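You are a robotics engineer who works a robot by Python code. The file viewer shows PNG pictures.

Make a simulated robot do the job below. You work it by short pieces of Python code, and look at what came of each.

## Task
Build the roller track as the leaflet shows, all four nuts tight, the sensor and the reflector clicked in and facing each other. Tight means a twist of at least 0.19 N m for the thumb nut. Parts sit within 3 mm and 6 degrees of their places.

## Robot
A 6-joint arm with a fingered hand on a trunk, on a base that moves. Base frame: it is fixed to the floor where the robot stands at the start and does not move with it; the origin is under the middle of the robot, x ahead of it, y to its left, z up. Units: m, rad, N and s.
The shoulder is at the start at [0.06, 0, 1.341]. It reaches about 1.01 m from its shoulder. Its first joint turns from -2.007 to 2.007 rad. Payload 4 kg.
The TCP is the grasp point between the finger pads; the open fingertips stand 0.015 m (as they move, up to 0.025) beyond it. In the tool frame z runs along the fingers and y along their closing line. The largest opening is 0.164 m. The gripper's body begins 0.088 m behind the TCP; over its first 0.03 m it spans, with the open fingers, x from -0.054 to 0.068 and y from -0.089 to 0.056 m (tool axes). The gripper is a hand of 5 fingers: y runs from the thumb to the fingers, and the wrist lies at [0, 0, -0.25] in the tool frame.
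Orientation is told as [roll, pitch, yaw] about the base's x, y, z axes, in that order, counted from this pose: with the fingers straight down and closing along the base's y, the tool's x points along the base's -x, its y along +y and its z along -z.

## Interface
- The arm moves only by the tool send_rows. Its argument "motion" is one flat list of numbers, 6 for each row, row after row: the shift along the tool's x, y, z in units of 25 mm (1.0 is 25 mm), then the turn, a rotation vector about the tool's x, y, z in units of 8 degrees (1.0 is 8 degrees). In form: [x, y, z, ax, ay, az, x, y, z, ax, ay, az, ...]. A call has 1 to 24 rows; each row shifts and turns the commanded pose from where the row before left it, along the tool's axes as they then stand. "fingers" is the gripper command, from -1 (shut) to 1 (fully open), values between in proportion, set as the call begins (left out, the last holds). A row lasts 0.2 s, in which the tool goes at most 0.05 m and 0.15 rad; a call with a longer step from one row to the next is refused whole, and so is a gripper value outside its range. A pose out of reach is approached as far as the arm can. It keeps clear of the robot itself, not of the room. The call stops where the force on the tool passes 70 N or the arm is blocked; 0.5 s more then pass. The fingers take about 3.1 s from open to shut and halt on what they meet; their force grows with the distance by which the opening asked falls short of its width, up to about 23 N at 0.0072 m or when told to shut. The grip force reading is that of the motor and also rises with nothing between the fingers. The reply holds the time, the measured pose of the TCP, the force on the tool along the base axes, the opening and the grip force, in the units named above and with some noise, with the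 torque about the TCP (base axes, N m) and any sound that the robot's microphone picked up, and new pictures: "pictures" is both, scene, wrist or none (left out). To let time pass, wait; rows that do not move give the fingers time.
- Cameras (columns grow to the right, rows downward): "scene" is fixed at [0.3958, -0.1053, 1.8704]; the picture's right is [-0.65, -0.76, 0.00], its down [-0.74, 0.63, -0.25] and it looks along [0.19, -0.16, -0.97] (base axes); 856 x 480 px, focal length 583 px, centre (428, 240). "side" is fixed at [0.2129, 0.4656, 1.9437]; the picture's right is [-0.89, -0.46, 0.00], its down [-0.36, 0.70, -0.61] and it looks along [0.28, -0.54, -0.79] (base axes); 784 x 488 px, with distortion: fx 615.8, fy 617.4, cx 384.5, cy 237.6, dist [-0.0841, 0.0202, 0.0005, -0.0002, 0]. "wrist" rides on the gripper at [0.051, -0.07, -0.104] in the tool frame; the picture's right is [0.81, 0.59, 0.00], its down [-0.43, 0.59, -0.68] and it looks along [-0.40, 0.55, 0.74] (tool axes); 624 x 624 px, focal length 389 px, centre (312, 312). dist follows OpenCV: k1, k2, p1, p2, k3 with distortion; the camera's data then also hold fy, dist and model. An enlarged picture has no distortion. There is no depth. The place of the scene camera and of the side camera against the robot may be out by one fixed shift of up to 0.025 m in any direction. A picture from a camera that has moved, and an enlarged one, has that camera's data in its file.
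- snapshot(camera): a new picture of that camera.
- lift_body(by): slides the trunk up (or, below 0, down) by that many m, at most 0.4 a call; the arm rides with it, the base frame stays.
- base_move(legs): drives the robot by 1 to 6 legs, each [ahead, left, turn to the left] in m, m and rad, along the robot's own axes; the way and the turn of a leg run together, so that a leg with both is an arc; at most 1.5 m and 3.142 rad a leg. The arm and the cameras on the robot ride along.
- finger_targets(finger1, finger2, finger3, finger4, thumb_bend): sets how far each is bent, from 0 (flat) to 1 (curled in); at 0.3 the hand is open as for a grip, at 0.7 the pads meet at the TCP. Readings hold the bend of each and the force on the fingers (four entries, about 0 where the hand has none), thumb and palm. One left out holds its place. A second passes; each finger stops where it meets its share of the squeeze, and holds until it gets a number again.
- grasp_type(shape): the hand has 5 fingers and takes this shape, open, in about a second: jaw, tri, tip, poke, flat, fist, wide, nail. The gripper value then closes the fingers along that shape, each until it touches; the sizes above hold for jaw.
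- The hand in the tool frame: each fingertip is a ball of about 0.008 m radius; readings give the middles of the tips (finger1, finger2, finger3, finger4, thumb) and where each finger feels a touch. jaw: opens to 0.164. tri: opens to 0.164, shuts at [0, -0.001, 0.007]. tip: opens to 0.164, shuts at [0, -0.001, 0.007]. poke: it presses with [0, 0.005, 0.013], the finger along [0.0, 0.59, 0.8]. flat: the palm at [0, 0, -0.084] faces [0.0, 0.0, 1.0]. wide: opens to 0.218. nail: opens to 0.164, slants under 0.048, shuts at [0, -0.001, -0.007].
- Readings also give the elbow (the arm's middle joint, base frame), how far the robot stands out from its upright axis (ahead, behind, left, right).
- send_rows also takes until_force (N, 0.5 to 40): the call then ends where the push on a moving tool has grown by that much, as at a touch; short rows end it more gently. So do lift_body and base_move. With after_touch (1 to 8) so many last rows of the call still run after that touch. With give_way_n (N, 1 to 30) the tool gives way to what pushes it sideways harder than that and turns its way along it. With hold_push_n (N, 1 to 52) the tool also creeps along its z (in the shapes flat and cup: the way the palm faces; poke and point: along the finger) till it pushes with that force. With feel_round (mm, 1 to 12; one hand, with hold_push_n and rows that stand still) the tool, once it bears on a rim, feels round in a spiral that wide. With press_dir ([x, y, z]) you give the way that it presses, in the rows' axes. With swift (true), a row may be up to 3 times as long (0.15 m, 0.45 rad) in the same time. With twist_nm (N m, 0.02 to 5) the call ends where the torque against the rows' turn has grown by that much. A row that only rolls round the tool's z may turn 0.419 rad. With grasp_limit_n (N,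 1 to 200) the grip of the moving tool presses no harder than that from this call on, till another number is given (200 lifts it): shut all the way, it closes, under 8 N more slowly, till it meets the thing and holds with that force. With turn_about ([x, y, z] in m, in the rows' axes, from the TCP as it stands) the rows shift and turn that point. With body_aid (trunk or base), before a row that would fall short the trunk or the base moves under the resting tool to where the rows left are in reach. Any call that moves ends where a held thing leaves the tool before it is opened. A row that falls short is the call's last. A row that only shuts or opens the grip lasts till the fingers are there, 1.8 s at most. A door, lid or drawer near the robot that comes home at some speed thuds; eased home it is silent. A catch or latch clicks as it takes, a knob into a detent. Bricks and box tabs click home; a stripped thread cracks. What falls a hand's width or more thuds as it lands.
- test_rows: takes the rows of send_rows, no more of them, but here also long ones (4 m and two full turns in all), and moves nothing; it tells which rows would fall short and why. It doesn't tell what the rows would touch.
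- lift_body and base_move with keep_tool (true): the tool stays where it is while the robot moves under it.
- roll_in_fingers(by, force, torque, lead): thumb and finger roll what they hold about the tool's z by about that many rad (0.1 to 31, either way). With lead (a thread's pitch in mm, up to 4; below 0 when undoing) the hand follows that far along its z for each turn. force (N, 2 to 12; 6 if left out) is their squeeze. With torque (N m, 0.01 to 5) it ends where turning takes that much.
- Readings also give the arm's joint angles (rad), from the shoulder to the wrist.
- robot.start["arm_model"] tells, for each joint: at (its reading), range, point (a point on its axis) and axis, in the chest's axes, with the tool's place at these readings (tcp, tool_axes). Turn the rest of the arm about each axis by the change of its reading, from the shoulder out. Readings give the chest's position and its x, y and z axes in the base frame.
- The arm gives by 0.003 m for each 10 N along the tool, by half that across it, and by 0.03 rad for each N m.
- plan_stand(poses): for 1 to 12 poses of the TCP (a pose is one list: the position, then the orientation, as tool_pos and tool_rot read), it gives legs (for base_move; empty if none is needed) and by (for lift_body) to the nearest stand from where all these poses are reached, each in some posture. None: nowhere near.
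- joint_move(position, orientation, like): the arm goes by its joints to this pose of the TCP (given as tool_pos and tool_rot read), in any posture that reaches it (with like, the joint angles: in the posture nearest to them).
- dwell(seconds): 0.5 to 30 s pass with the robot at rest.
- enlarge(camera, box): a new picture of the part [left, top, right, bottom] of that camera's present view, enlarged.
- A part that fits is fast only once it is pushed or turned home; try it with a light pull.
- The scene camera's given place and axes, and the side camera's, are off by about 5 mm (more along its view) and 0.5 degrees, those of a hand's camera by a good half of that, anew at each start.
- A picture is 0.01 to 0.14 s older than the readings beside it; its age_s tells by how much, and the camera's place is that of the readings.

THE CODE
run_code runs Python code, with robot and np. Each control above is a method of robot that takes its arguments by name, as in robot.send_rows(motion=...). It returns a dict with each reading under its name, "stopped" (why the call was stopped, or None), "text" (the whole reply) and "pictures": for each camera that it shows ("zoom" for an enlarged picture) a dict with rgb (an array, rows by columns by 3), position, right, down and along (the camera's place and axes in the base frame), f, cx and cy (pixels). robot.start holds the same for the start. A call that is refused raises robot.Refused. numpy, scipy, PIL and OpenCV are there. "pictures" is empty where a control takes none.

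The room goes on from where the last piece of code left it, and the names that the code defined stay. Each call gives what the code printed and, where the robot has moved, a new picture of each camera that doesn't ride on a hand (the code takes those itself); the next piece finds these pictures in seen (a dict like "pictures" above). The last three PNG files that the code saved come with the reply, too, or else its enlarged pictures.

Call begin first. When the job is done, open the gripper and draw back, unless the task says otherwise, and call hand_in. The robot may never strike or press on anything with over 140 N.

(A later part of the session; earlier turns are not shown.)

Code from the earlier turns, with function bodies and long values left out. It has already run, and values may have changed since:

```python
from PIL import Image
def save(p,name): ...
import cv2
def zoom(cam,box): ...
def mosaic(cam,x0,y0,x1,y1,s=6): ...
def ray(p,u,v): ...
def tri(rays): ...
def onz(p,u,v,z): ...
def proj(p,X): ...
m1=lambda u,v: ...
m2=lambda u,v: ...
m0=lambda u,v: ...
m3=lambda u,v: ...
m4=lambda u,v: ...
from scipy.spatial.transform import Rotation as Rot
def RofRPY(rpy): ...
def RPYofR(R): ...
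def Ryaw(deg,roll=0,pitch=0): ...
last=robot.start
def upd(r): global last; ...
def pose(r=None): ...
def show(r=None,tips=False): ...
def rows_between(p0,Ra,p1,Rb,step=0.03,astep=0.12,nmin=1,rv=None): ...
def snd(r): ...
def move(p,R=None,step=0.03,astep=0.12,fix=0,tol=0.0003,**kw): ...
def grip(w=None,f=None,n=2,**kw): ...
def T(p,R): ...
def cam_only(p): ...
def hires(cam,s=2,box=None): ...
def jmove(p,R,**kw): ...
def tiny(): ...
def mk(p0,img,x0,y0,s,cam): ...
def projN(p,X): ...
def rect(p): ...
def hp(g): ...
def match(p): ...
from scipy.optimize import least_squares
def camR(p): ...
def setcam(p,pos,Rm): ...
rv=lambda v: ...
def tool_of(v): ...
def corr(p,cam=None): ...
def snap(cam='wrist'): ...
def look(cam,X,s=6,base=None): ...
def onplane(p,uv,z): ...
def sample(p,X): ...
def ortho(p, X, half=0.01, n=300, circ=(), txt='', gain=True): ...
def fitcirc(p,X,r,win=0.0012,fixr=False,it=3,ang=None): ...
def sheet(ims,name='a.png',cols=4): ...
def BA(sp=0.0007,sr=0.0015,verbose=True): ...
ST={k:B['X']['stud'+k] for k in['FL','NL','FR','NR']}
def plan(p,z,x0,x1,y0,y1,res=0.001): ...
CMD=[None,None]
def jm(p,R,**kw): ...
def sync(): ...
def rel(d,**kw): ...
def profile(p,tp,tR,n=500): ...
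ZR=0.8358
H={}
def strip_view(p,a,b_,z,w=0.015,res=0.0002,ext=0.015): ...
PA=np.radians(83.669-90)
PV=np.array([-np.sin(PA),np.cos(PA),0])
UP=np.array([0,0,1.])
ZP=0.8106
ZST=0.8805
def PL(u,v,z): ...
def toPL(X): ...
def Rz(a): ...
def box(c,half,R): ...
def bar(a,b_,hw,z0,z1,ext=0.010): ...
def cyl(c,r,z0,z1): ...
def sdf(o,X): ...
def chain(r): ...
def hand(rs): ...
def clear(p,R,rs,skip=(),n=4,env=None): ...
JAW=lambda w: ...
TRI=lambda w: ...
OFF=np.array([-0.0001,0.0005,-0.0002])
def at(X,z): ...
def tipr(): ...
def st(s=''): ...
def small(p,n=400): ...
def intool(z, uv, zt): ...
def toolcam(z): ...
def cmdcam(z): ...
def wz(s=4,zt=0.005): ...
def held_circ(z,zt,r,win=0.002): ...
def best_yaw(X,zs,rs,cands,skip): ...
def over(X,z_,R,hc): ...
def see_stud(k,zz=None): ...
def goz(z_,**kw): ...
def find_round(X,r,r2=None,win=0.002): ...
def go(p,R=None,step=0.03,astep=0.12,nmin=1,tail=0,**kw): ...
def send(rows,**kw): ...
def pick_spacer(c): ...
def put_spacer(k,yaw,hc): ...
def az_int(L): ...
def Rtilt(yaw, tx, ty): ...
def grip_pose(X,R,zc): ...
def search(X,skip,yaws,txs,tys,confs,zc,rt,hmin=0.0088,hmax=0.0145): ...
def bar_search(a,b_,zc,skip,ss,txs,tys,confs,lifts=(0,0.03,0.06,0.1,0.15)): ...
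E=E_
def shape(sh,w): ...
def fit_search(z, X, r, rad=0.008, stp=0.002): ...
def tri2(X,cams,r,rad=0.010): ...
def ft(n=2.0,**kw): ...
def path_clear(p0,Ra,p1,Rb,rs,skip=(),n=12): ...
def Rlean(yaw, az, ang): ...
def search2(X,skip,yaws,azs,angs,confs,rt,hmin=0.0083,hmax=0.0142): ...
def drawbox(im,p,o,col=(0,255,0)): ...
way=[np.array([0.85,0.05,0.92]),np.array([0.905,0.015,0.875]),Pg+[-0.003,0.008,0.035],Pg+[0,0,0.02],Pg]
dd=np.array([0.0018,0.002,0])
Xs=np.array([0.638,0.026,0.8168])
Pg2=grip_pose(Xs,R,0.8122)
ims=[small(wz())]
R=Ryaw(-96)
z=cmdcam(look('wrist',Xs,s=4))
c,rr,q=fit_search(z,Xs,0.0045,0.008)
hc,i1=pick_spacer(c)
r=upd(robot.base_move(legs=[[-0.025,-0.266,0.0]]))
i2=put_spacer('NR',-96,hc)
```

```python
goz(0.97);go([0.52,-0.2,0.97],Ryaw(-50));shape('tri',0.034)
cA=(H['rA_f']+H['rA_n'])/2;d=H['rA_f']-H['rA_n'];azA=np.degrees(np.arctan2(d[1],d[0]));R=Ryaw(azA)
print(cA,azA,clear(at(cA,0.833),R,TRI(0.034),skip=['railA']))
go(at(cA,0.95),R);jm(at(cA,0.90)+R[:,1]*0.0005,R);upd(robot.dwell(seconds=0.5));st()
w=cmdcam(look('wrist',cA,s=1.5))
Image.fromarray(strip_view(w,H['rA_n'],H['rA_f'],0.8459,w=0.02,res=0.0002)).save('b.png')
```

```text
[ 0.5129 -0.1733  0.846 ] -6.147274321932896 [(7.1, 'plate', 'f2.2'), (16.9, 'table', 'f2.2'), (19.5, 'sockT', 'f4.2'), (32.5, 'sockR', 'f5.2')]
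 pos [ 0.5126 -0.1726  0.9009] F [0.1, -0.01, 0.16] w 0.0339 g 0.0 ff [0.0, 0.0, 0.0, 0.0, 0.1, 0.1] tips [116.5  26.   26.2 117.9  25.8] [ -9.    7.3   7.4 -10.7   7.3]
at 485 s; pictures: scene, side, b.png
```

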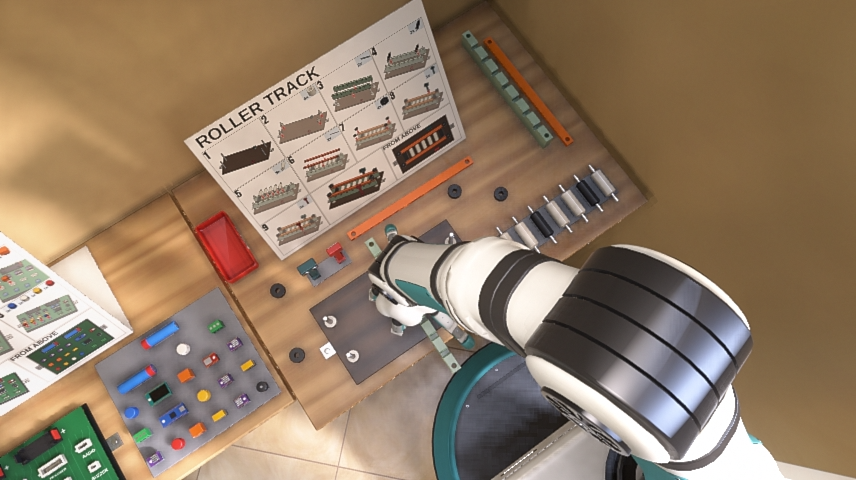

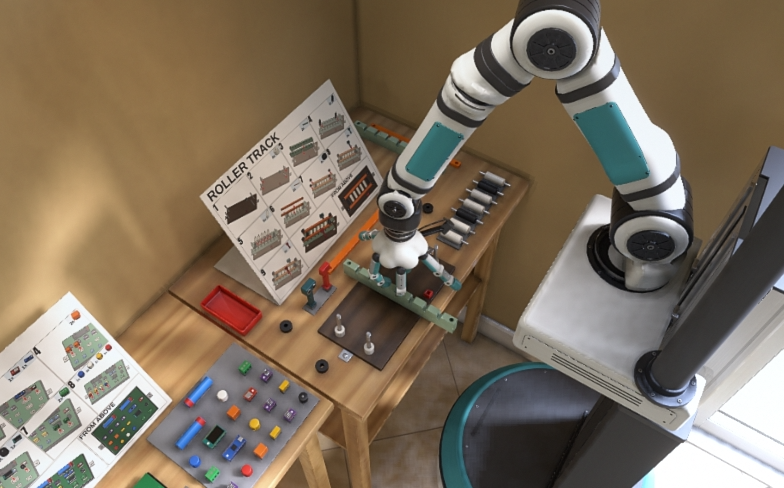

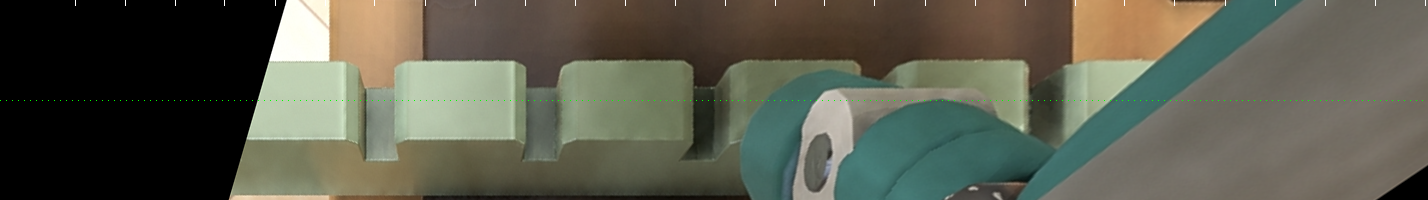

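```python
goz(0.865,step=0.015,until_force=4);r=goz(0.8335,step=0.006,until_force=3,tail=2);assert not r['stopped']
ft(n=1.5,finger1=0.0,finger4=0.0,finger2=0.75,finger3=0.75,thumb_bend=0.75);st('grip')
rel([0,0,0.02],step=0.005,tail=3);st('lift')
a,i1=tri2(H['rA_n']+0.02*UP,['scene','side'],0.00465);print(a,(a[0]-H['rA_n'])*1e3)
b_,i2=tri2(H['rA_f']+0.02*UP,['scene','side'],0.00465);print(b_,(b_[0]-H['rA_f'])*1e3)
sheet(i1+i2+[small(wz(2),200)],cols=5)
```

```text
grip pos [ 0.5125 -0.174   0.8352] F [-0.23, -1.53, 4.91] w 0.1005 g 6.4 ff [0.1, 2.6, 3.2, 0.0, 7.5, 0.0] tips [118.2  19.   20.1 114.6  11.8] [-10.2   8.6   8.8  -8.6   7.4]
lift pos [ 0.5125 -0.1735  0.8528] F [0.25, -0.28, -0.92] w 0.1006 g 5.6 ff [0.0, 2.5, 2.9, 0.0, 5.5, 0.0] tips [118.2  19.   20.1 114.6  12.1] [-10.2   8.6   8.8  -8.6   8.7]
   scene [0.37 2.59 0.  ] 4.74 1.0
   side [-0.03  4.18  0.  ] 4.62 0.82
(array([ 0.3863, -0.1571,  0.8631]), [5.245645950024778e-05, 5.245645950017887e-05]) [ 0.4026  2.4559 17.0739]
   scene [-0.57 -0.37  0.  ] 4.68 0.98
   side [-0.98  0.86  0.  ] 4.56 0.96
(array([ 0.6399, -0.1875,  0.8635]), [2.7788357762122044e-05, 2.77883577624871e-05]) [-0.0034 -0.5722 17.6496]
at 493 s; pictures: scene, side, a.png
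```

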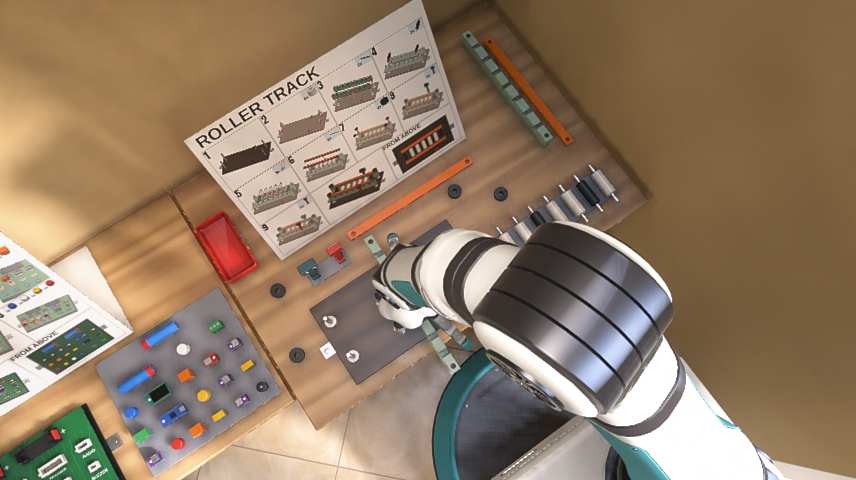

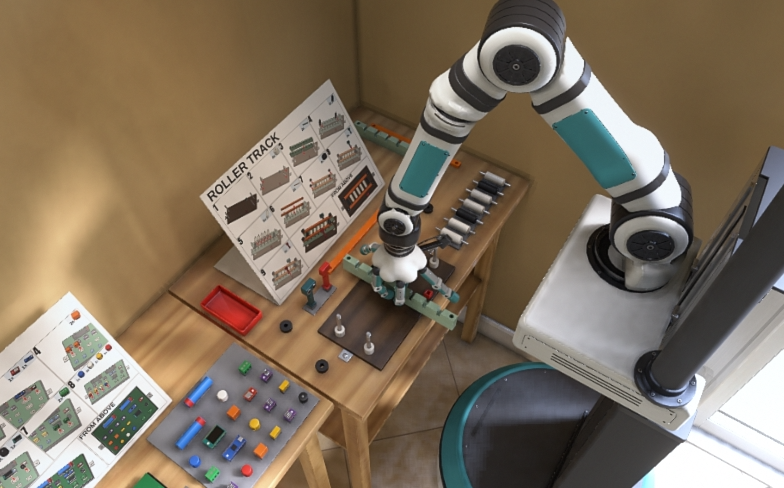

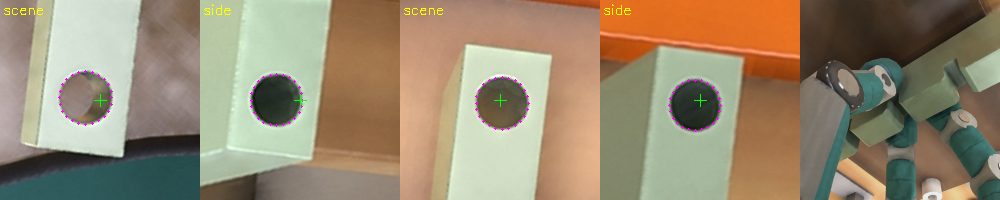

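```python
rel(0.014*PV,step=0.007);goz(0.840,step=0.005,until_force=3);r=goz(0.830,step=0.0015,until_force=2.5,tail=2);st('set')
grip(w=0.034,n=3);st();goz(0.8335,tail=2)
a,i1=tri2(H['rA_n']+0.014*PV,['scene','side'],0.00465);b_,i2=tri2(H['rA_f']+0.014*PV,['scene','side'],0.00465);print(toPL(a[0]),toPL(b_[0]),toPL(CMD[0]))
H['rA_n'],H['rA_f']=a[0],b_[0]
grip(f=-1,grasp_limit_n=200,n=3);st('grip');print(last['fingertips'])
rel([0,0,0.02],step=0.005,tail=3);st('lift')
a,i1=tri2(H['rA_n']+0.02*UP,['scene','side'],0.00465);print((a[0]-H['rA_n'])*1e3)
b_,i2=tri2(H['rA_f']+0.02*UP,['scene','side'],0.00465);print((b_[0]-H['rA_f'])*1e3)
HT=[CMD[1].T@(x[0]-CMD[0]) for x in(a,b_)];print(HT)
sheet(i1+i2+[small(wz(2),200)],cols=5)
```

```text
STOP: stopped in row 6: the force on the tool changed by as much as was asked; th
set pos [ 0.5146 -0.1587  0.8348] F [-0.7, 0.0, 0.2] w 0.1006 g 6.2 ff [0.0, 2.9, 3.2, 0.0, 6.2, 0.1] tips [118.2  19.   20.1 114.6  12.1] [-10.2   8.6   8.8  -8.6   8.7]
 pos [ 0.5146 -0.1587  0.8345] F [-0.09, 0.28, 0.59] w 0.0175 g 0.1 ff [0.1, 0.0, 0.0, 0.0, 0.0, 0.1] tips [118.2  23.   22.7 114.2  18.1] [-10.2   8.    8.   -9.6   7.3]
   scene [0.68 3.98 0.  ] 4.82 0.99
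   side [0.72 3.94 0.  ] 4.63 0.97
   scene [0.29 0.45 0.  ] 4.71 1.0
   side [0.31 0.44 0.  ] 4.64 0.96
[-0.1469  0.0107  0.8461] [0.1086 0.008  0.8459] [-0.0192  0.0071  0.8337]
grip pos [ 0.5155 -0.1594  0.834 ] F [-0.01, 0.26, 0.21] w 0.0155 g 22.8 ff [0.0, 12.1, 11.1, 0.1, 22.1, 0.1] tips [ 98.8  13.2  13.1 100.5  15.1] [1.4 5.6 5.8 2.1 5.9]
[[0.0941, -0.0301, 0.0014], [0.0068, 0.0113, 0.0056], [-0.0064, 0.0114, 0.0058], [-0.0955, -0.0314, 0.0021], [-0.0008, -0.0151, 0.0059]]
lift pos [ 0.5142 -0.1595  0.8541] F [-0.19, 0.07, -0.79] w 0.0154 g 23.3 ff [0.0, 12.4, 12.1, 0.1, 23.8, 0.0] tips [93.3 13.2 13.7 94.3 14.6] [4.8 5.6 5.9 4.7 6.8]
   scene [ 0.86 -5.22  0.  ] 4.82 0.91
   side [ 1.26 -6.27  0.  ] 4.64 0.97
[ 0.8982 -5.1317 21.9871]
   scene [ 1.35 -2.33  0.  ] 4.7 1.0
   side [ 1.41 -2.44  0.  ] 4.62 1.0
[ 1.3055 -2.3144 20.2183]
[array([ 0.1262, -0.001 , -0.0144]), array([-0.1294, -0.0017, -0.0124])]
at 503 s; pictures: scene, side, a.png
```

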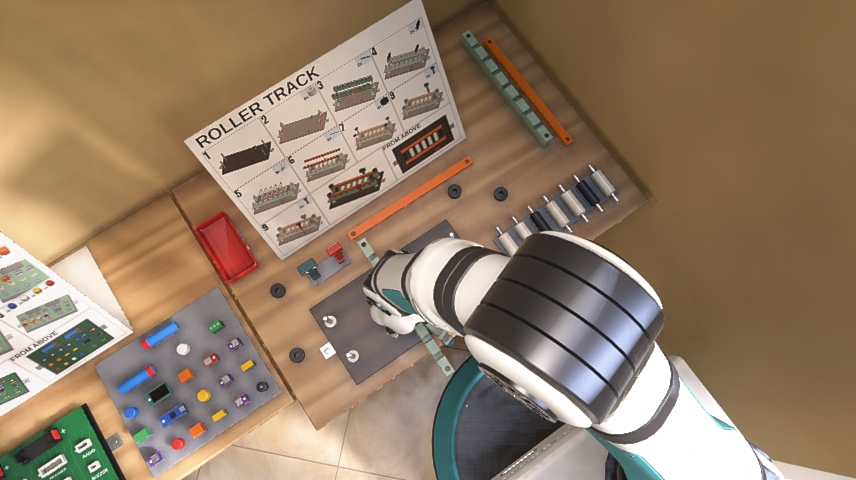

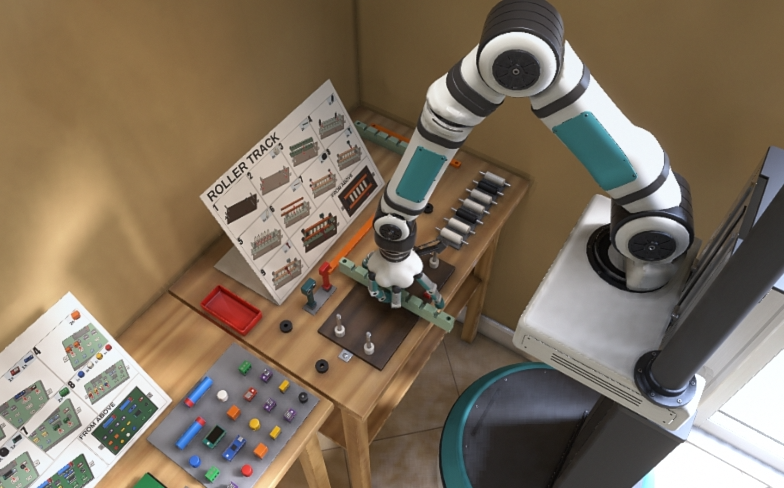

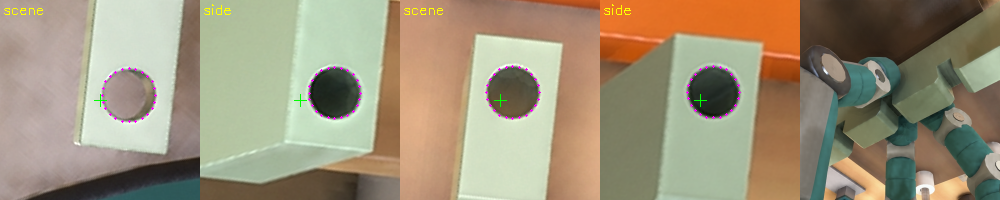

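```python
from scipy.ndimage import map_coordinates,gaussian_filter,gaussian_filter1d
def seg(a,b_,n1,n2,ds=0.0015,trim=0.001):
    a=np.array(a,float);b_=np.array(b_,float);L=np.linalg.norm(b_-a);t=(b_-a)/L
    return [(a+t*s,t,np.array(n1,float),np.array(n2,float)) for s in np.arange(trim,L-trim+1e-9,ds)]
def ring(c,r,n=28,nrm=(0,0,1)):
    return [(np.array(c)+r*np.array([np.cos(a),np.sin(a),0]),np.array([-np.sin(a),np.cos(a),0]),np.array(nrm,float),np.array(nrm,float)) for a in np.linspace(0,2*np.pi,n,endpoint=False)]
def bar_model(h,rh=0.00465,top_from=0.109,bot_from=0.07):
    m=[];L=0.13775;w=0.008
    for sx in(-1,1):
        m+=ring([sx*0.12775,0,0],rh)
        for sy in(-1,1):
            m+=seg([sx*top_from,sy*w,0],[sx*L,sy*w,0],[0,0,1],[0,sy,0])
            m+=seg([sx*bot_from,sy*w,-h],[sx*L,sy*w,-h],[0,0,-1],[0,sy,0],ds=0.002)
            m+=seg([sx*L,sy*w,0],[sx*L,sy*w,-h],[sx,0,0],[0,sy,0])
        m+=seg([sx*L,-w,0],[sx*L,w,0],[0,0,1],[sx,0,0]);m+=seg([sx*L,-w,-h],[sx*L,w,-h],[0,0,-1],[sx,0,0])
    return [np.array(x) for x in zip(*m)]
RAIL=bar_model(0.035);STRIP=bar_model(0.0085,0.0047,0.07,0.07)
def edgefit(model,cams,p,R,wins=(14,9,5,3,2.5),prior=(0.004,0.06),thr=1.5,occl=None):
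    P,Tn,N1,N2=model;p=np.array(p,float);p0=p.copy();Rp=R.copy()
    ims=[gaussian_filter(np.asarray(c['rgb'],np.float32),(0.8,0.8,0)) for c in cams]
    for win in wins:
        O_=[]
        for c,im in zip(cams,ims):
            X=p+P@R.T;v=c['position']-X;v/=np.linalg.norm(v,axis=1)[:,None]
            vis=(np.einsum('ij,ij->i',v,N1@R.T)>0.03)|(np.einsum('ij,ij->i',v,N2@R.T)>0.03)
            if occl is not None: vis&=~occl(c,X)
            U=projN(c,X);t=projN(c,X+1e-4*Tn@R.T)-U;t/=np.linalg.norm(t,axis=1)[:,None]+1e-12;n=np.c_[-t[:,1],t[:,0]]
            Hh,Ww=im.shape[:2];vis&=(U[:,0]>16)&(U[:,0]<Ww-16)&(U[:,1]>16)&(U[:,1]<Hh-16)
            idx=np.where(vis)[0]
            if len(idx)==0: O_.append((c,idx,np.zeros((0,2)),np.zeros((0,2)),np.zeros(0)));continue
            s=np.arange(-win-1,win+1.01,0.25)
            pr=0
            for k in(-1.5,0,1.5):
                Q=U[idx,None]+n[idx,None]*s[None,:,None]+k*t[idx,None]-0.5
                pr=pr+np.stack([map_coordinates(im[...,ch],[Q[...,1],Q[...,0]],order=1) for ch in range(3)],-1)/3
            g=np.linalg.norm(np.gradient(gaussian_filter1d(pr,1.5,axis=1),0.25,axis=1),axis=2)
            gs=np.sqrt(g)*np.exp(-0.5*(s/(1.2*win))**2)
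            j=gs[:,3:-3].argmax(1)+3;ar=np.arange(len(idx));gm=g[ar,j];ok=(gm>thr)&(gm>=g[ar,j-2])&(gm>=g[ar,j+2])
            O_.append((c,idx[ok],(U[idx]+n[idx]*s[j][:,None])[ok],n[idx][ok],np.minimum(gm[ok]/6,1)))
        def f(x):
            R_=rv(x[3:])@R;out=[np.einsum('ij,ij->i',projN(c,p+x[:3]+P[i]@R_.T)-q,n)*w for c,i,q,n,w in O_ if len(i)]
            return np.concatenate(out+[(p+x[:3]-p0)/prior[0],Rot.from_matrix(R_@Rp.T).as_rotvec()/prior[1]])
        s_=least_squares(f,np.zeros(6),loss='cauchy',f_scale=max(0.6,win/5),x_scale=[1e-3]*3+[1e-2]*3)
        p=p+s_.x[:3];R=rv(s_.x[3:])@R
    J=s_.jac;sd=np.sqrt(np.diag(np.linalg.inv(J.T@J)))*0.5
    cnt=[int((abs(np.einsum('ij,ij->i',projN(c,p+P[i]@R.T)-q,n))<1).sum()) if len(i) else 0 for c,i,q,n,w in O_]
    return p,R,sd,cnt
def overlay(model,c,p,R,X,half=90,out=300):
    P,Tn,N1,N2=model;Xs=p+P@R.T;v=c['position']-Xs
    vis=(np.einsum('ij,ij->i',v,N1@R.T)>0)|(np.einsum('ij,ij->i',v,N2@R.T)>0)
    u0=projN(c,X);k=out/(2*half)
    im=cv2.warpAffine(np.asarray(c['rgb']).astype(np.uint8),np.array([[k,0,-k*(u0[0]-half)+0.5*k-0.5],[0,k,-k*(u0[1]-half)+0.5*k-0.5]]),(out,out),flags=cv2.INTER_CUBIC)
    for q in (projN(c,Xs[vis])-u0+half)*k:
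        if 0<=q[0]<out-1 and 0<=q[1]<out-1: im[int(q[1]-0.5):int(q[1]+1.5),int(q[0]-0.5):int(q[0]+1.5)]=(255,0,255)
    return im
def hand_occl(rs):
    Ph,Rr,N=hand(rs);C=CMD[0]+Ph@CMD[1].T
    wr=CMD[0]-0.25*CMD[1][:,2];el=np.array(last['elbow']);sh=np.array(last['chest position'])+[0.06,0,0]
    C=np.vstack([C,np.linspace(wr,el,12),np.linspace(el,sh,10)]);Rr=np.r_[Rr+0.002,np.linspace(0.045,0.075,12),[0.075]*10]
    def oc(c,X):
        d=X-c['position'];L=np.linalg.norm(d,axis=1);d/=L[:,None];e=C-c['position'];t=d@e.T
        dist2=(e**2).sum(1)[None]-t**2
        m=(dist2<Rr[None]**2)&(t<L[:,None]-0.004)&(t>0.03)
        if c.get('cam')=='wrist': m[:,[i for i,n in enumerate(N) if n in('cam','wrist')]]=False;m[:,len(N):]=False
        return m.any(1)
    return oc
HELD=[94,14,14,94,15]
def bar_pose(model,p,R,rs=HELD,h=0.035,**kw):
    ends=[p+R@np.array([s*0.12,0,-h/2]) for s in(1,-1)]
    cams=[look(cam,e) for e in ends for cam in('scene','side')]
    oc=hand_occl(rs) if rs else None
    p,R,sd,cnt=edgefit(model,cams,p,R,occl=oc,**kw)
    ims=[overlay(model,c,p,R,ends[i//2]) for i,c in enumerate(cams)]
    print('bar',toPL(p),'rpy(deg)',np.round(Rot.from_matrix(Rz(-PA)@R).as_euler('xyz',degrees=True),2),'sd',np.round(sd[:3]*1e3,2),np.round(np.degrees(sd[3:]),2),cnt)
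    return p,R,ims
def frame_from(a,b_):
    x=(b_-a)/np.linalg.norm(b_-a);y=np.cross(UP,x);y/=np.linalg.norm(y);return (a+b_)/2,np.stack([x,y,np.cross(x,y)],1)
bp,bR,ims=bar_pose(RAIL,*frame_from(a[0],b_[0]));sheet(ims)
```

```text
bar [-0.0177  0.0058  0.8672] rpy(deg) [ 0.12  0.48 -0.07] sd [0.03 0.07 0.13] [0.05 0.04 0.02] [81, 130, 0, 155]
at 503 s; pictures: a.png
```

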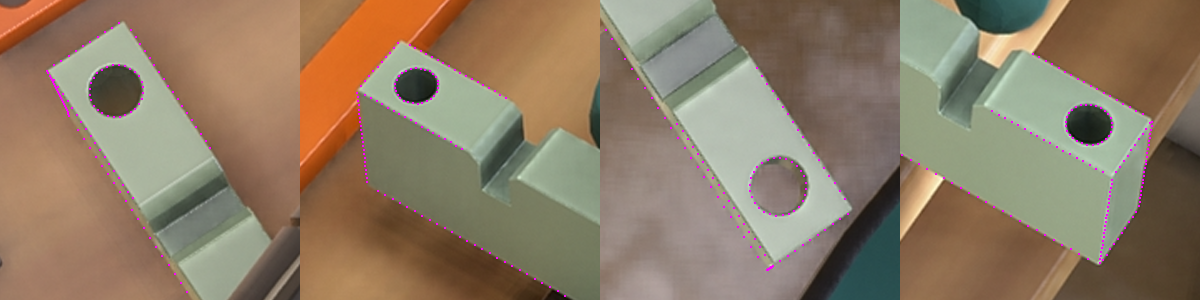

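```python
pB,RB,imsB=bar_pose(RAIL,*frame_from(H['rB_n'],H['rB_f']),rs=None)
ends=[bp+bR@np.array([s*0.12,0,-0.0175]) for s in(1,-1)]
cs=[look('scene',e) for e in ends];cd=[look('side',e) for e in ends]
for roll in(-3,-1.5,0,1.5,3):
    p_,R_,sd,cnt=edgefit(RAIL,cs+cd,bp,bR@rv([np.radians(roll),0,0]),wins=(3,2,1.5));print(roll,toPL(p_),np.round(Rot.from_matrix(Rz(-PA)@R_).as_euler('xyz',degrees=True),2),cnt)
sheet([overlay(RAIL,c,bp,bR,e+bR[:,0]*s*0.008,45,450) for c,e,s in zip(cs+cd[1:],ends+ends[1:],(1,-1,-1))])
sheet(imsB,'b.png')
```

```text
bar [ 0.2298 -0.3938  0.8358] rpy(deg) [ 0.26  0.12 -0.07] sd [0.04 0.07 0.14] [0.05 0.04 0.02] [127, 96, 159, 13]
-3 [-0.0177  0.0058  0.867 ] [-0.05  0.46  0.  ] [90, 78, 121, 134]
-1.5 [-0.0176  0.0057  0.8668] [-0.03  0.44  0.01] [74, 90, 124, 128]
0 [-0.0176  0.0056  0.8667] [0.11 0.43 0.02] [83, 87, 122, 131]
1.5 [-0.0176  0.0058  0.867 ] [ 0.13  0.49 -0.02] [66, 62, 124, 140]
3 [-0.0177  0.0058  0.8671] [ 0.39  0.47 -0.01] [45, 60, 119, 127]
at 503 s; pictures: a.png, b.png
```

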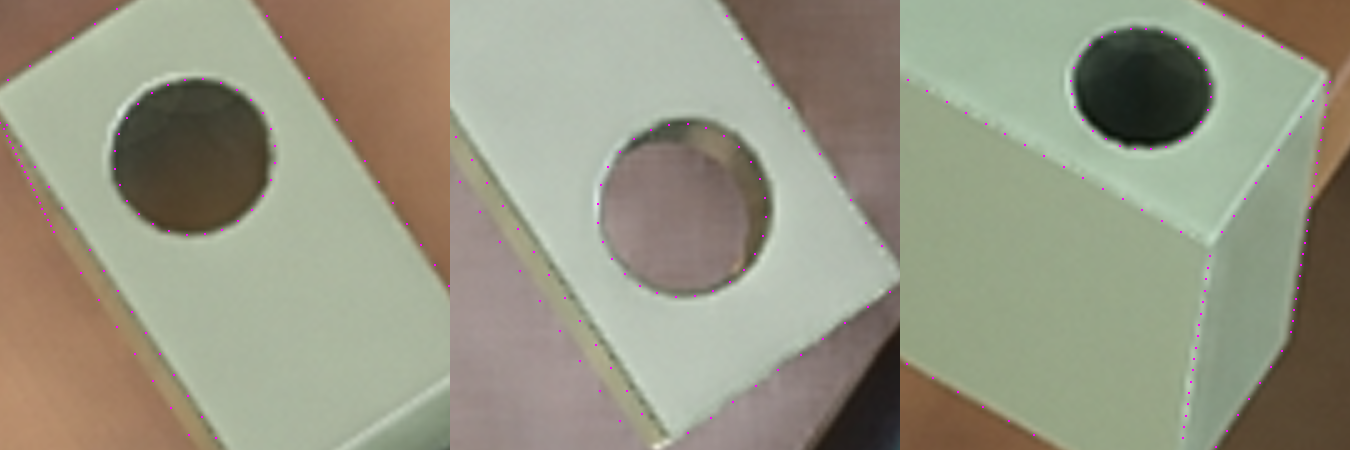

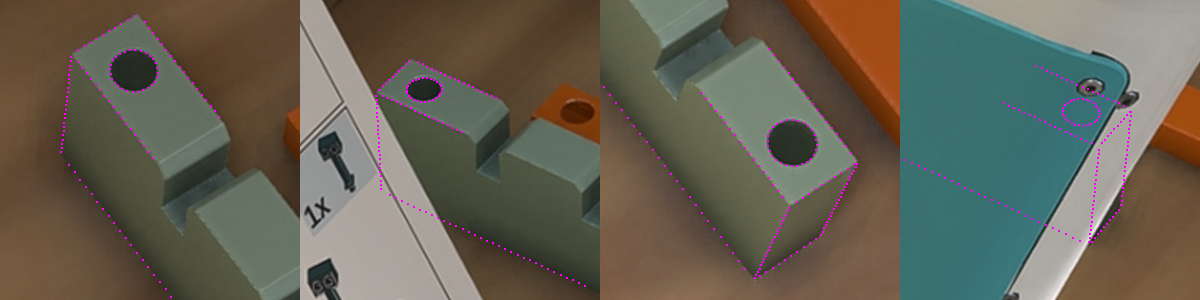

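```python
for h in(0.035,0.0355,0.036,0.0365):
    m=bar_model(h);p_,R_,sd,cnt=edgefit(m,cs+cd,bp,bR,wins=(6,4,3,2,1.5));print(h,toPL(p_),np.round(Rot.from_matrix(Rz(-PA)@R_).as_euler('xyz',degrees=True),2),cnt)
RAIL=bar_model(0.036)
bp,bR,sd,cnt=edgefit(RAIL,cs+cd,bp,bR,wins=(6,4,3,2,1.5))
sheet([overlay(RAIL,c,bp,bR,e+bR[:,0]*s*0.008,60,400) for c,e,s in zip(cs+cd,ends+ends,(1,-1,1,-1))])
```

```text
0.035 [-0.0176  0.0055  0.8666] [0.26 0.41 0.04] [80, 98, 121, 137]
0.0355 [-0.0176  0.0056  0.8667] [-0.23  0.34  0.07] [44, 35, 127, 143]
0.036 [-0.0176  0.0057  0.8668] [-0.65  0.34  0.07] [51, 30, 126, 133]
0.0365 [-0.0176  0.0056  0.8667] [-1.04  0.31  0.1 ] [49, 39, 126, 125]
at 503 s; pictures: a.png
```

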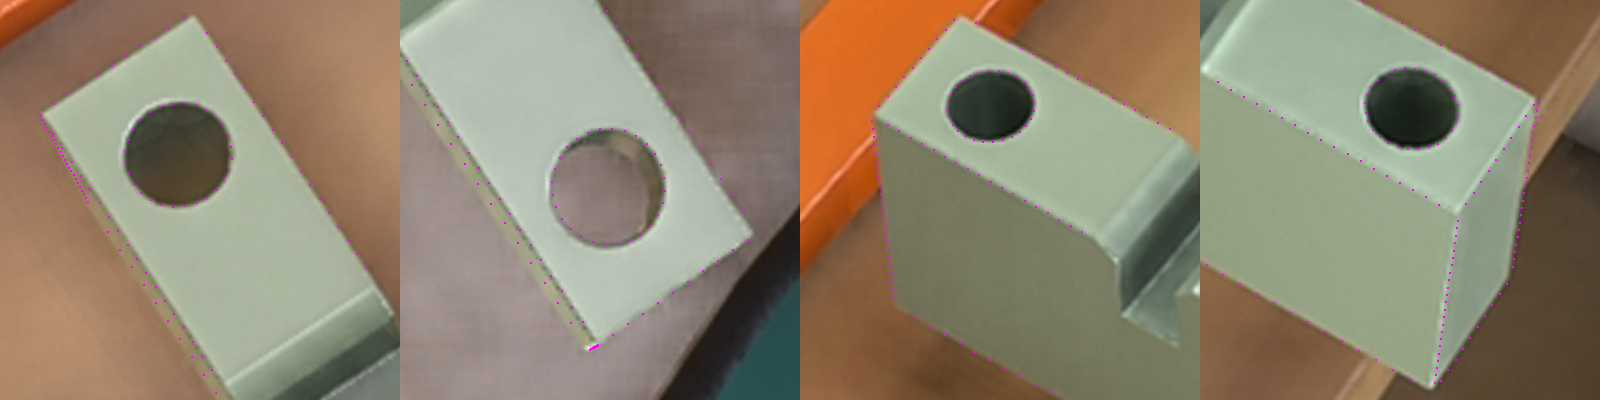

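```python
def inhand(p,R): return CMD[1].T@(p-CMD[0]),CMD[1].T@R
def tool_for(p,R,ih): Rt=R@ih[1].T;return p-Rt@ih[0],Rt
def obj_now(ih): return CMD[0]+CMD[1]@ih[0],CMD[1]@ih[1]
IH=inhand(bp,bR)
goz(0.95,step=0.015)
Rgoal=Rz(PA-np.pi/2)
go(*tool_for(PL(0.02,0,0.96),Rgoal,IH),astep=0.08)
go(*tool_for(PL(0.036,0,ZST+0.036+0.008),Rgoal,IH),step=0.01,tail=3);st()
bp,bR,ims=bar_pose(RAIL,*obj_now(IH),h=0.036)
def holes(p,R,h): return [toPL(p+R@np.array([s*0.12775,0,-h])) for s in(1,-1)]
print(holes(bp,bR,0.036));sheet(ims)
```

```text
pos [ 0.5712 -0.1707  0.9115] F [0.19, 0.15, -1.07] w 0.0148 g 22.9 ff [0.0, 12.7, 12.8, 0.0, 25.5, 0.0] tips [93.3 13.3 13.  94.3 14.6] [4.8 6.3 5.5 4.7 6.8]
bar [ 0.0348 -0.0002  0.9238] rpy(deg) [  1.59  -0.26 -90.16] sd [0.02 0.02 0.05] [0.02 0.05 0.01] [0, 110, 118, 153]
[array([ 0.0354, -0.1281,  0.8884]), array([0.0362, 0.1274, 0.8872])]
at 511 s; pictures: scene, side, a.png
```

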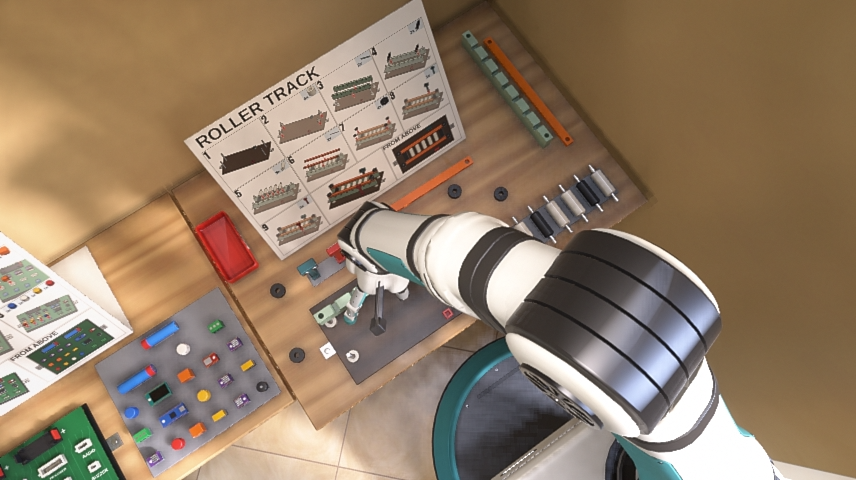

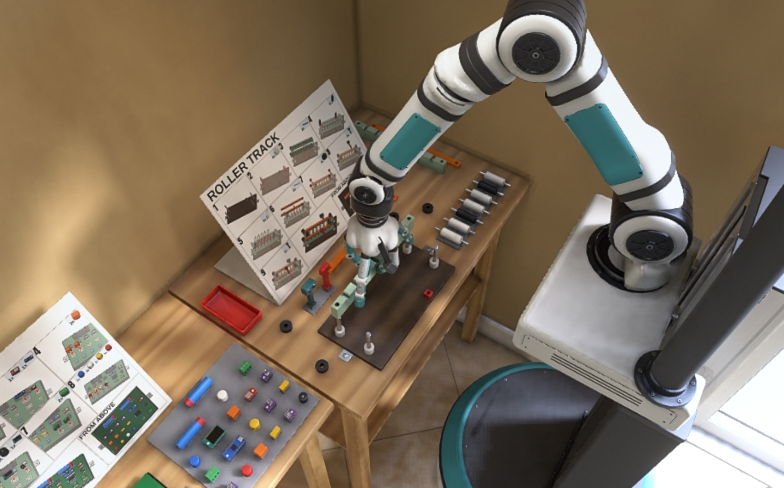

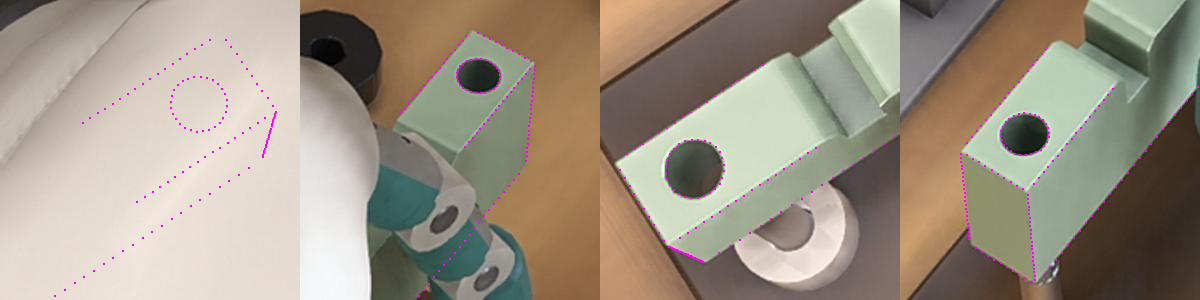

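```python
def servo(model,h,pg,Rg,ih,n=3,tolp=0.0004,tolr=0.5,rs=HELD,meas=None):
    for i in range(n+1):
        if meas is None or i>0: p,R,ims=bar_pose(model,*obj_now(ih),h=h,rs=rs)
        else: p,R,ims=meas
        ih=inhand(p,R)
        e=np.array(holes(p,R,h))-np.array(holes(pg,Rg,h));roll=np.degrees(Rot.from_matrix(Rg.T@R).as_rotvec()[0])
        print('  hole errors mm',np.round(e*1e3,2).tolist(),'roll',round(roll,2))
        if (np.abs(e[:,:2]).max()<tolp and abs(roll)<tolr and abs(e[0,2]-e[1,2])<0.0015) or i==n: break
        go(*tool_for(pg,Rg,ih),nmin=2,tail=3)
    return ih,ims,e
IH,ims,e=servo(RAIL,0.036,PL(0.036,0,ZST+0.036+0.004),Rgoal,IH,meas=(bp,bR,ims))
assert np.abs(e[:,:2]).max()<0.0008
r=rel([0,0,-0.012],step=0.0015,until_force=4,tail=2);st('enter');print(last['wrist_torque'])
bp,bR,ims=bar_pose(RAIL,*obj_now(IH),h=0.036);print(holes(bp,bR,0.036));sheet(ims)
```

```text
hole errors mm [[-0.56, -0.36, 3.87], [0.17, -0.36, 2.72]] roll 1.59
bar [0.0357 0.0002 0.9206] rpy(deg) [ -0.1    0.02 -89.84] sd [0.02 0.02 0.05] [0.02 0.05 0.01] [0, 109, 117, 151]
  hole errors mm [[0.04, 0.26, 0.1], [-0.7, 0.26, 0.2]] roll -0.1
bar [0.0357 0.0002 0.9207] rpy(deg) [ -0.11   0.02 -89.82] sd [0.02 0.02 0.05] [0.02 0.05 0.01] [0, 108, 117, 149]
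  hole errors mm [[0.02, 0.26, 0.12], [-0.77, 0.26, 0.22]] roll -0.11
bar [ 0.036  -0.0005  0.92  ] rpy(deg) [ -0.01  -0.1  -90.28] sd [0.02 0.02 0.05] [0.02 0.05 0.01] [0, 110, 118, 150]
  hole errors mm [[-0.59, -0.54, -0.25], [0.65, -0.55, -0.7]] roll -0.01
enter pos [ 0.5714 -0.1703  0.8955] F [0.16, 0.3, -0.8] w 0.0146 g 22.8 ff [0.0, 12.9, 13.1, 0.0, 25.8, 0.0] tips [93.3 13.3 13.  94.3 14.6] [4.8 6.3 5.5 4.7 6.8]
[0.01, 0.01, -0.01]
bar [ 0.0363 -0.0006  0.9083] rpy(deg) [ -0.21  -0.42 -90.11] sd [0.02 0.02 0.05] [0.02 0.05 0.01] [0, 110, 112, 153]
[array([ 0.036 , -0.1286,  0.8732]), array([0.0365, 0.1269, 0.8714])]
at 517 s; pictures: scene, side, a.png
```

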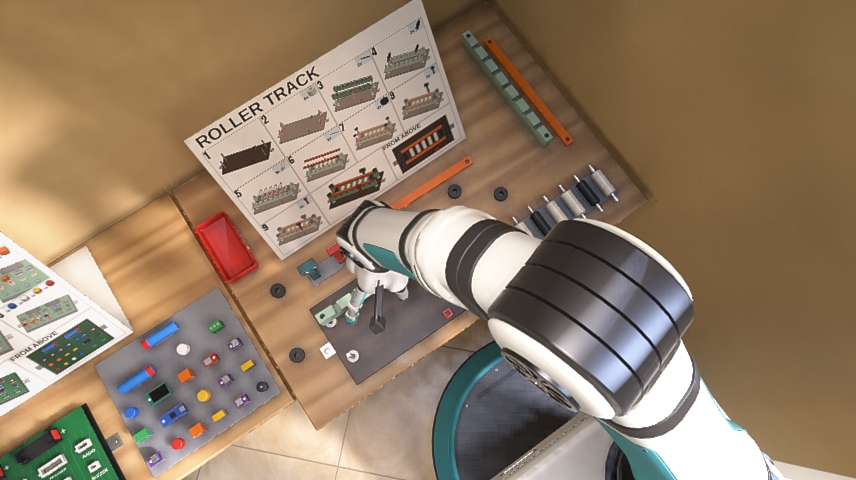

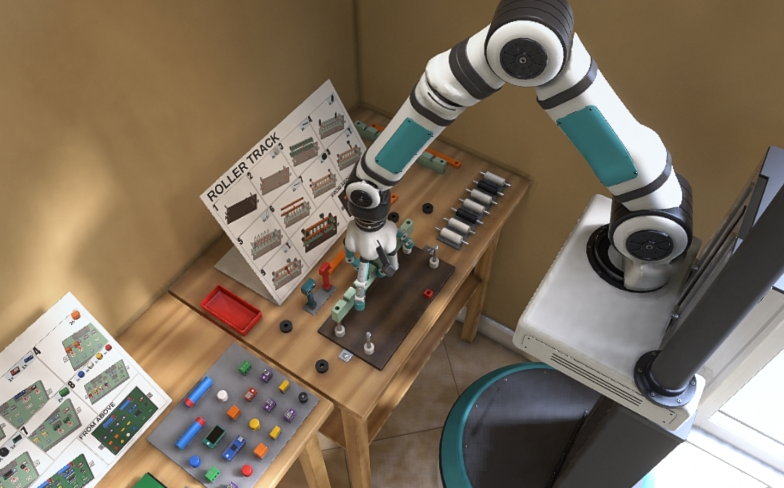

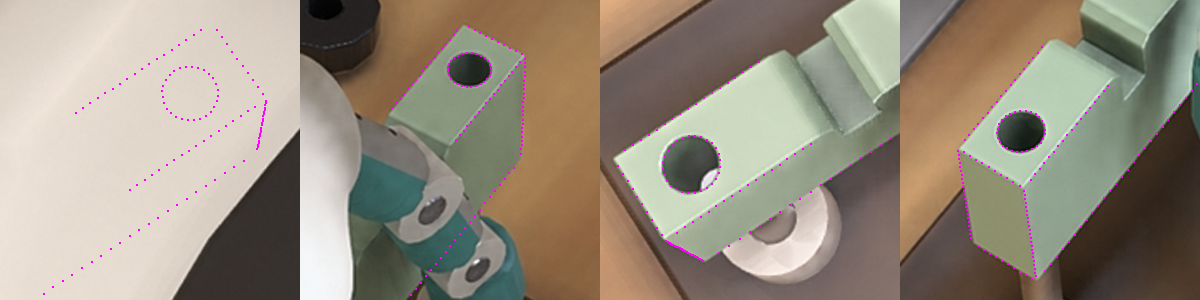

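```python
r=rel([0,0,-0.040],step=0.004,until_force=5,tail=2);st('down')
bp,bR,ims=bar_pose(RAIL,*obj_now(IH),h=0.036);print(holes(bp,bR,0.036))
if not r['stopped']:
    r=rel([0,0,-0.009],step=0.0015,until_force=4,tail=2);st('seat')
    grip(w=0.034,n=3);st()
    bp,bR,ims=bar_pose(RAIL,*obj_now(IH),h=0.036,rs=TRI(0.034));print(holes(bp,bR,0.036))
    goz(0.95,step=0.012)
sheet(ims)
```

```text
down pos [ 0.5726 -0.1716  0.8566] F [1.17, 0.3, -0.9] w 0.015 g 22.4 ff [0.1, 14.0, 12.7, 0.0, 25.3, 0.0] tips [93.3 13.3 13.  94.3 14.6] [4.8 6.3 5.5 4.7 6.8]
bar [ 0.0357 -0.0004  0.869 ] rpy(deg) [ -0.05  -0.17 -89.93] sd [0.03 0.02 0.06] [0.02 0.05 0.01] [0, 98, 107, 143]
[array([ 0.0358, -0.1283,  0.8334]), array([0.0355, 0.1272, 0.8326])]
STOP: stopped in row 8: the force on the tool changed by as much as was asked; th
seat pos [ 0.5711 -0.1703  0.8485] F [-0.9, 0.4, 0.3] w 0.0151 g 23.1 ff [0.1, 14.0, 12.5, 0.1, 26.7, 0.0] tips [93.3 13.3 12.8 94.3 14.6] [4.8 6.3 6.6 4.7 6.8]
 pos [ 0.5713 -0.1703  0.8484] F [0.11, -0.4, 0.43] w 0.0339 g 0.1 ff [0.0, 0.1, 0.0, 0.0, 0.0, 0.0] tips [116.8  26.   24.8 118.3  25.5] [ -8.9   6.6   5.6 -11.9   7.1]
bar [0.0356 0.0001 0.8616] rpy(deg) [  0.48   0.06 -89.95] sd [0.03 0.02 0.06] [0.03 0.06 0.01] [0, 87, 97, 133]
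[array([ 0.036 , -0.1276,  0.8255]), array([0.0357, 0.1279, 0.8258])]
at 526 s; pictures: scene, side, a.png
```

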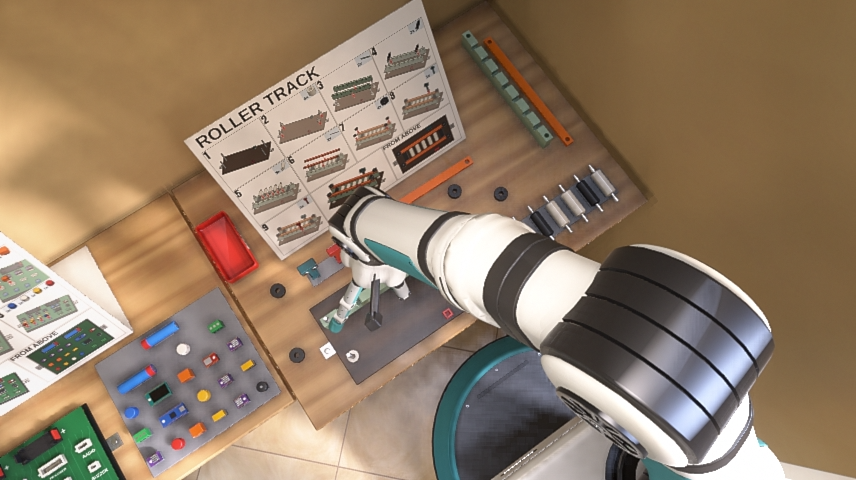

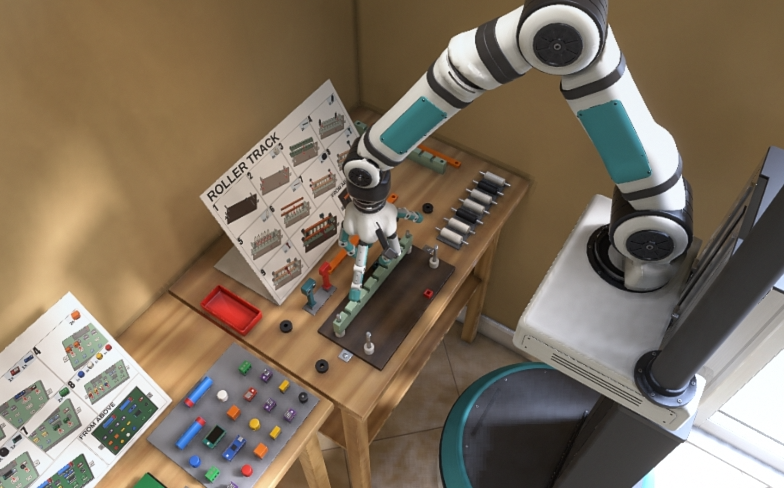

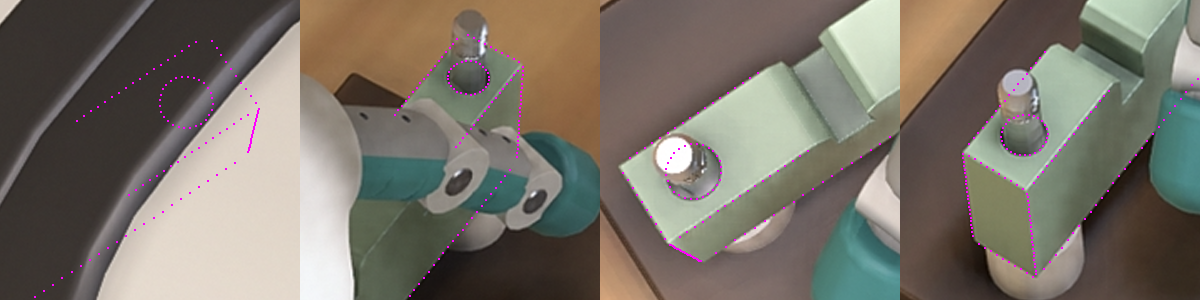

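```python
ZRT=0.8617
E['railA']=bar(ST['FL'],ST['FR'],0.008,0.826,ZRT)
o=bar_search(H['rB_n'],H['rB_f'],0.8175,['railB','table'],[0],[0],[0],[TRI(0.034),HELD])
for x in o: print(x)
cB=(H['rB_f']+H['rB_n'])/2;R=Ryaw(-186.33)
P1=np.array([0.58,-0.45,0.97]);P2=at(cB,0.90)+[-0.05,0.005,0.03];P3=at(cB,0.90)
print(path_clear(CMD[0],CMD[1],P1,R,TRI(0.034)),path_clear(P1,R,P2,R,TRI(0.034)),path_clear(P2,R,P3,R,TRI(0.034)))
go([0.55,-0.25,0.97]);go([0.55,-0.40,0.97],R);go(P1);go(P2);jm(P3+R[:,1]*0.0012,R);upd(robot.dwell(seconds=0.5));st();print(last['joint angles'])
w=cmdcam(look('wrist',cB,s=1.5))
Image.fromarray(strip_view(w,H['rB_n'],H['rB_f'],ZR,w=0.02,res=0.0002)).save('b.png')
```

```text
(1.3, np.float64(-6.3), 0, 0, 0, ['out', 25.0, 25.0, 'out', 25.0], [(1.3, 'stripB', 'f5.2'), (2.0, 'wallR', 'cam')])
(4.9, np.float64(-186.3), 0, 0, 0, ['out', 25.0, 25.0, 'out', 25.0], [(4.9, 'stripB', 'f2.2'), (21.0, 'leaf', 'cam')])
(1.2, np.float64(-6.3), 0, 0, 0, [94, 14, 14, 94, 15], [(1.2, 'stripB', 'f4.2'), (2.0, 'wallR', 'cam')])
(12.4, np.float64(-186.3), 0, 0, 0, [94, 14, 14, 94, 15], [(12.4, 'stripB', 'f2.2'), (21.0, 'leaf', 'cam')])
[(64.9, 'studFR', 'f3.2'), (80.4, 'railA', 'f5.2')] [(33.1, 'leaf', 'f1.2'), (99.6, 'wallR', 'f3.0')] [(26.6, 'leaf', 'cam'), (45.5, 'wallR', 'f3.0')]
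 pos [ 0.7184 -0.5875  0.9004] F [0.3, 0.05, 0.39] w 0.0339 g 0.1 ff [0.0, 0.1, 0.1, 0.0, 0.0, 0.0] tips [116.8  26.   24.8 118.3  25.5] [ -8.9   6.6   5.6 -11.9   7.1]
[0.408, 1.079, 0.0, 1.108, -0.002, 0.955, 1.168]
at 536 s; pictures: scene, side, b.png
```

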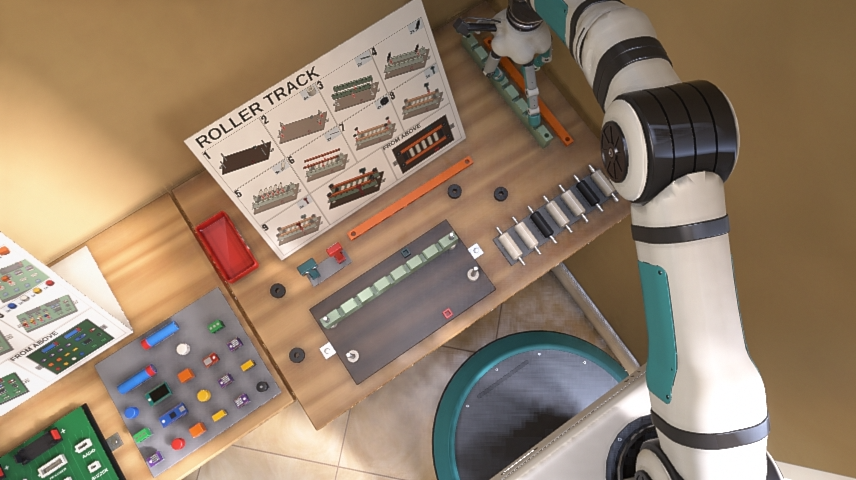

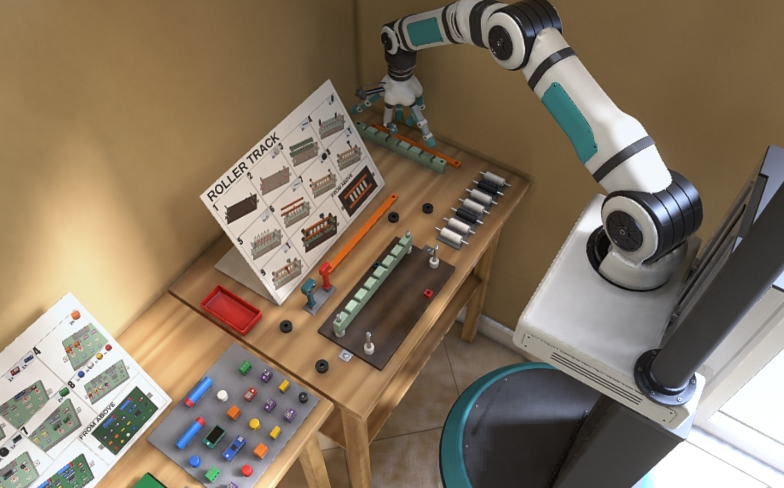

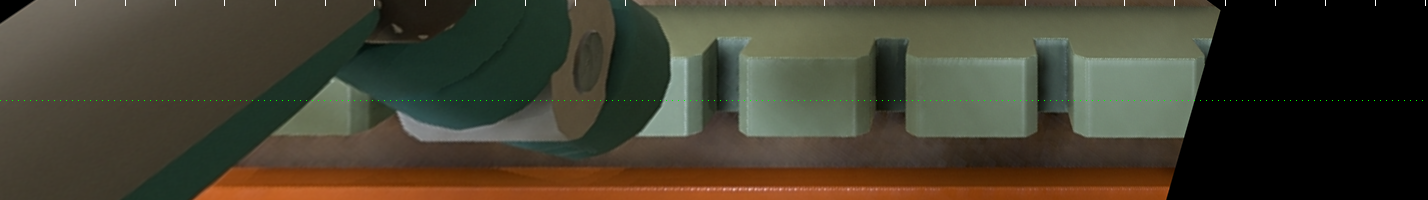

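```python
rel([0,0.0005,-0.04],step=0.015,until_force=4);r=goz(0.8238,step=0.006,until_force=3,tail=2);st('down');assert not r['stopped']
grip(f=-1,grasp_limit_n=200,n=3);st('grip')
IH=inhand(*frame_from(H['rB_n'],H['rB_f']));IH[0][1]=-0.0012
rel([0,0,0.03],step=0.006,tail=2);st('lift');assert last['width']>0.012
del E['railB']
rel([-0.03,0.0,0.10],step=0.015);go([0.56,-0.52,0.96],step=0.02);go([0.52,-0.30,0.96],step=0.02)
Rgoal=Rz(PA+np.pi/2)
go(*tool_for(PL(-0.03,-0.02,0.97),Rgoal,IH),astep=0.08)
go(*tool_for(PL(-0.036,0,ZST+0.036+0.010),Rgoal,IH),step=0.01,tail=3);st()
bp,bR,ims=bar_pose(RAIL,*obj_now(IH),h=0.036);print(holes(bp,bR,0.036));sheet(ims)
```

```text
down pos [ 0.7166 -0.5862  0.8233] F [0.27, -0.58, -0.05] w 0.0339 g 0.2 ff [0.1, 0.1, 0.0, 0.1, 0.0, 0.0] tips [116.8  26.   24.8 118.3  25.5] [ -8.9   6.6   5.6 -11.9   7.1]
grip pos [ 0.7168 -0.5861  0.8233] F [0.04, -0.08, 0.13] w 0.0152 g 23.0 ff [0.1, 11.6, 12.1, 0.1, 23.3, 0.0] tips [107.5  14.3  14.3 109.4  13. ] [-2.   5.8  5.9 -3.6  6.1]
lift pos [ 0.7197 -0.5871  0.8526] F [0.25, -0.03, -1.04] w 0.0137 g 22.3 ff [0.0, 11.9, 11.5, 0.1, 23.4, 0.0] tips [104.4  14.1  14.3  93.1  13.8] [-0.4  6.   5.9  5.   5.8]
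 pos [ 0.5001 -0.1624  0.9145] F [0.21, 0.17, -0.95] w 0.0139 g 23.1 ff [0.0, 13.8, 13.3, 0.0, 26.9, 0.1] tips [104.4  13.5  14.3  93.1  15.5] [-0.4  6.   5.6  5.   5.2]
bar [-0.0368  0.0017  0.9272] rpy(deg) [-1.4   0.1  89.61] sd [0.02 0.03 0.06] [0.02 0.05 0.01] [116, 147, 0, 88]
[array([-0.0351,  0.1293,  0.891 ]), array([-0.0368, -0.1262,  0.8915])]
at 558 s; pictures: scene, side, a.png
```

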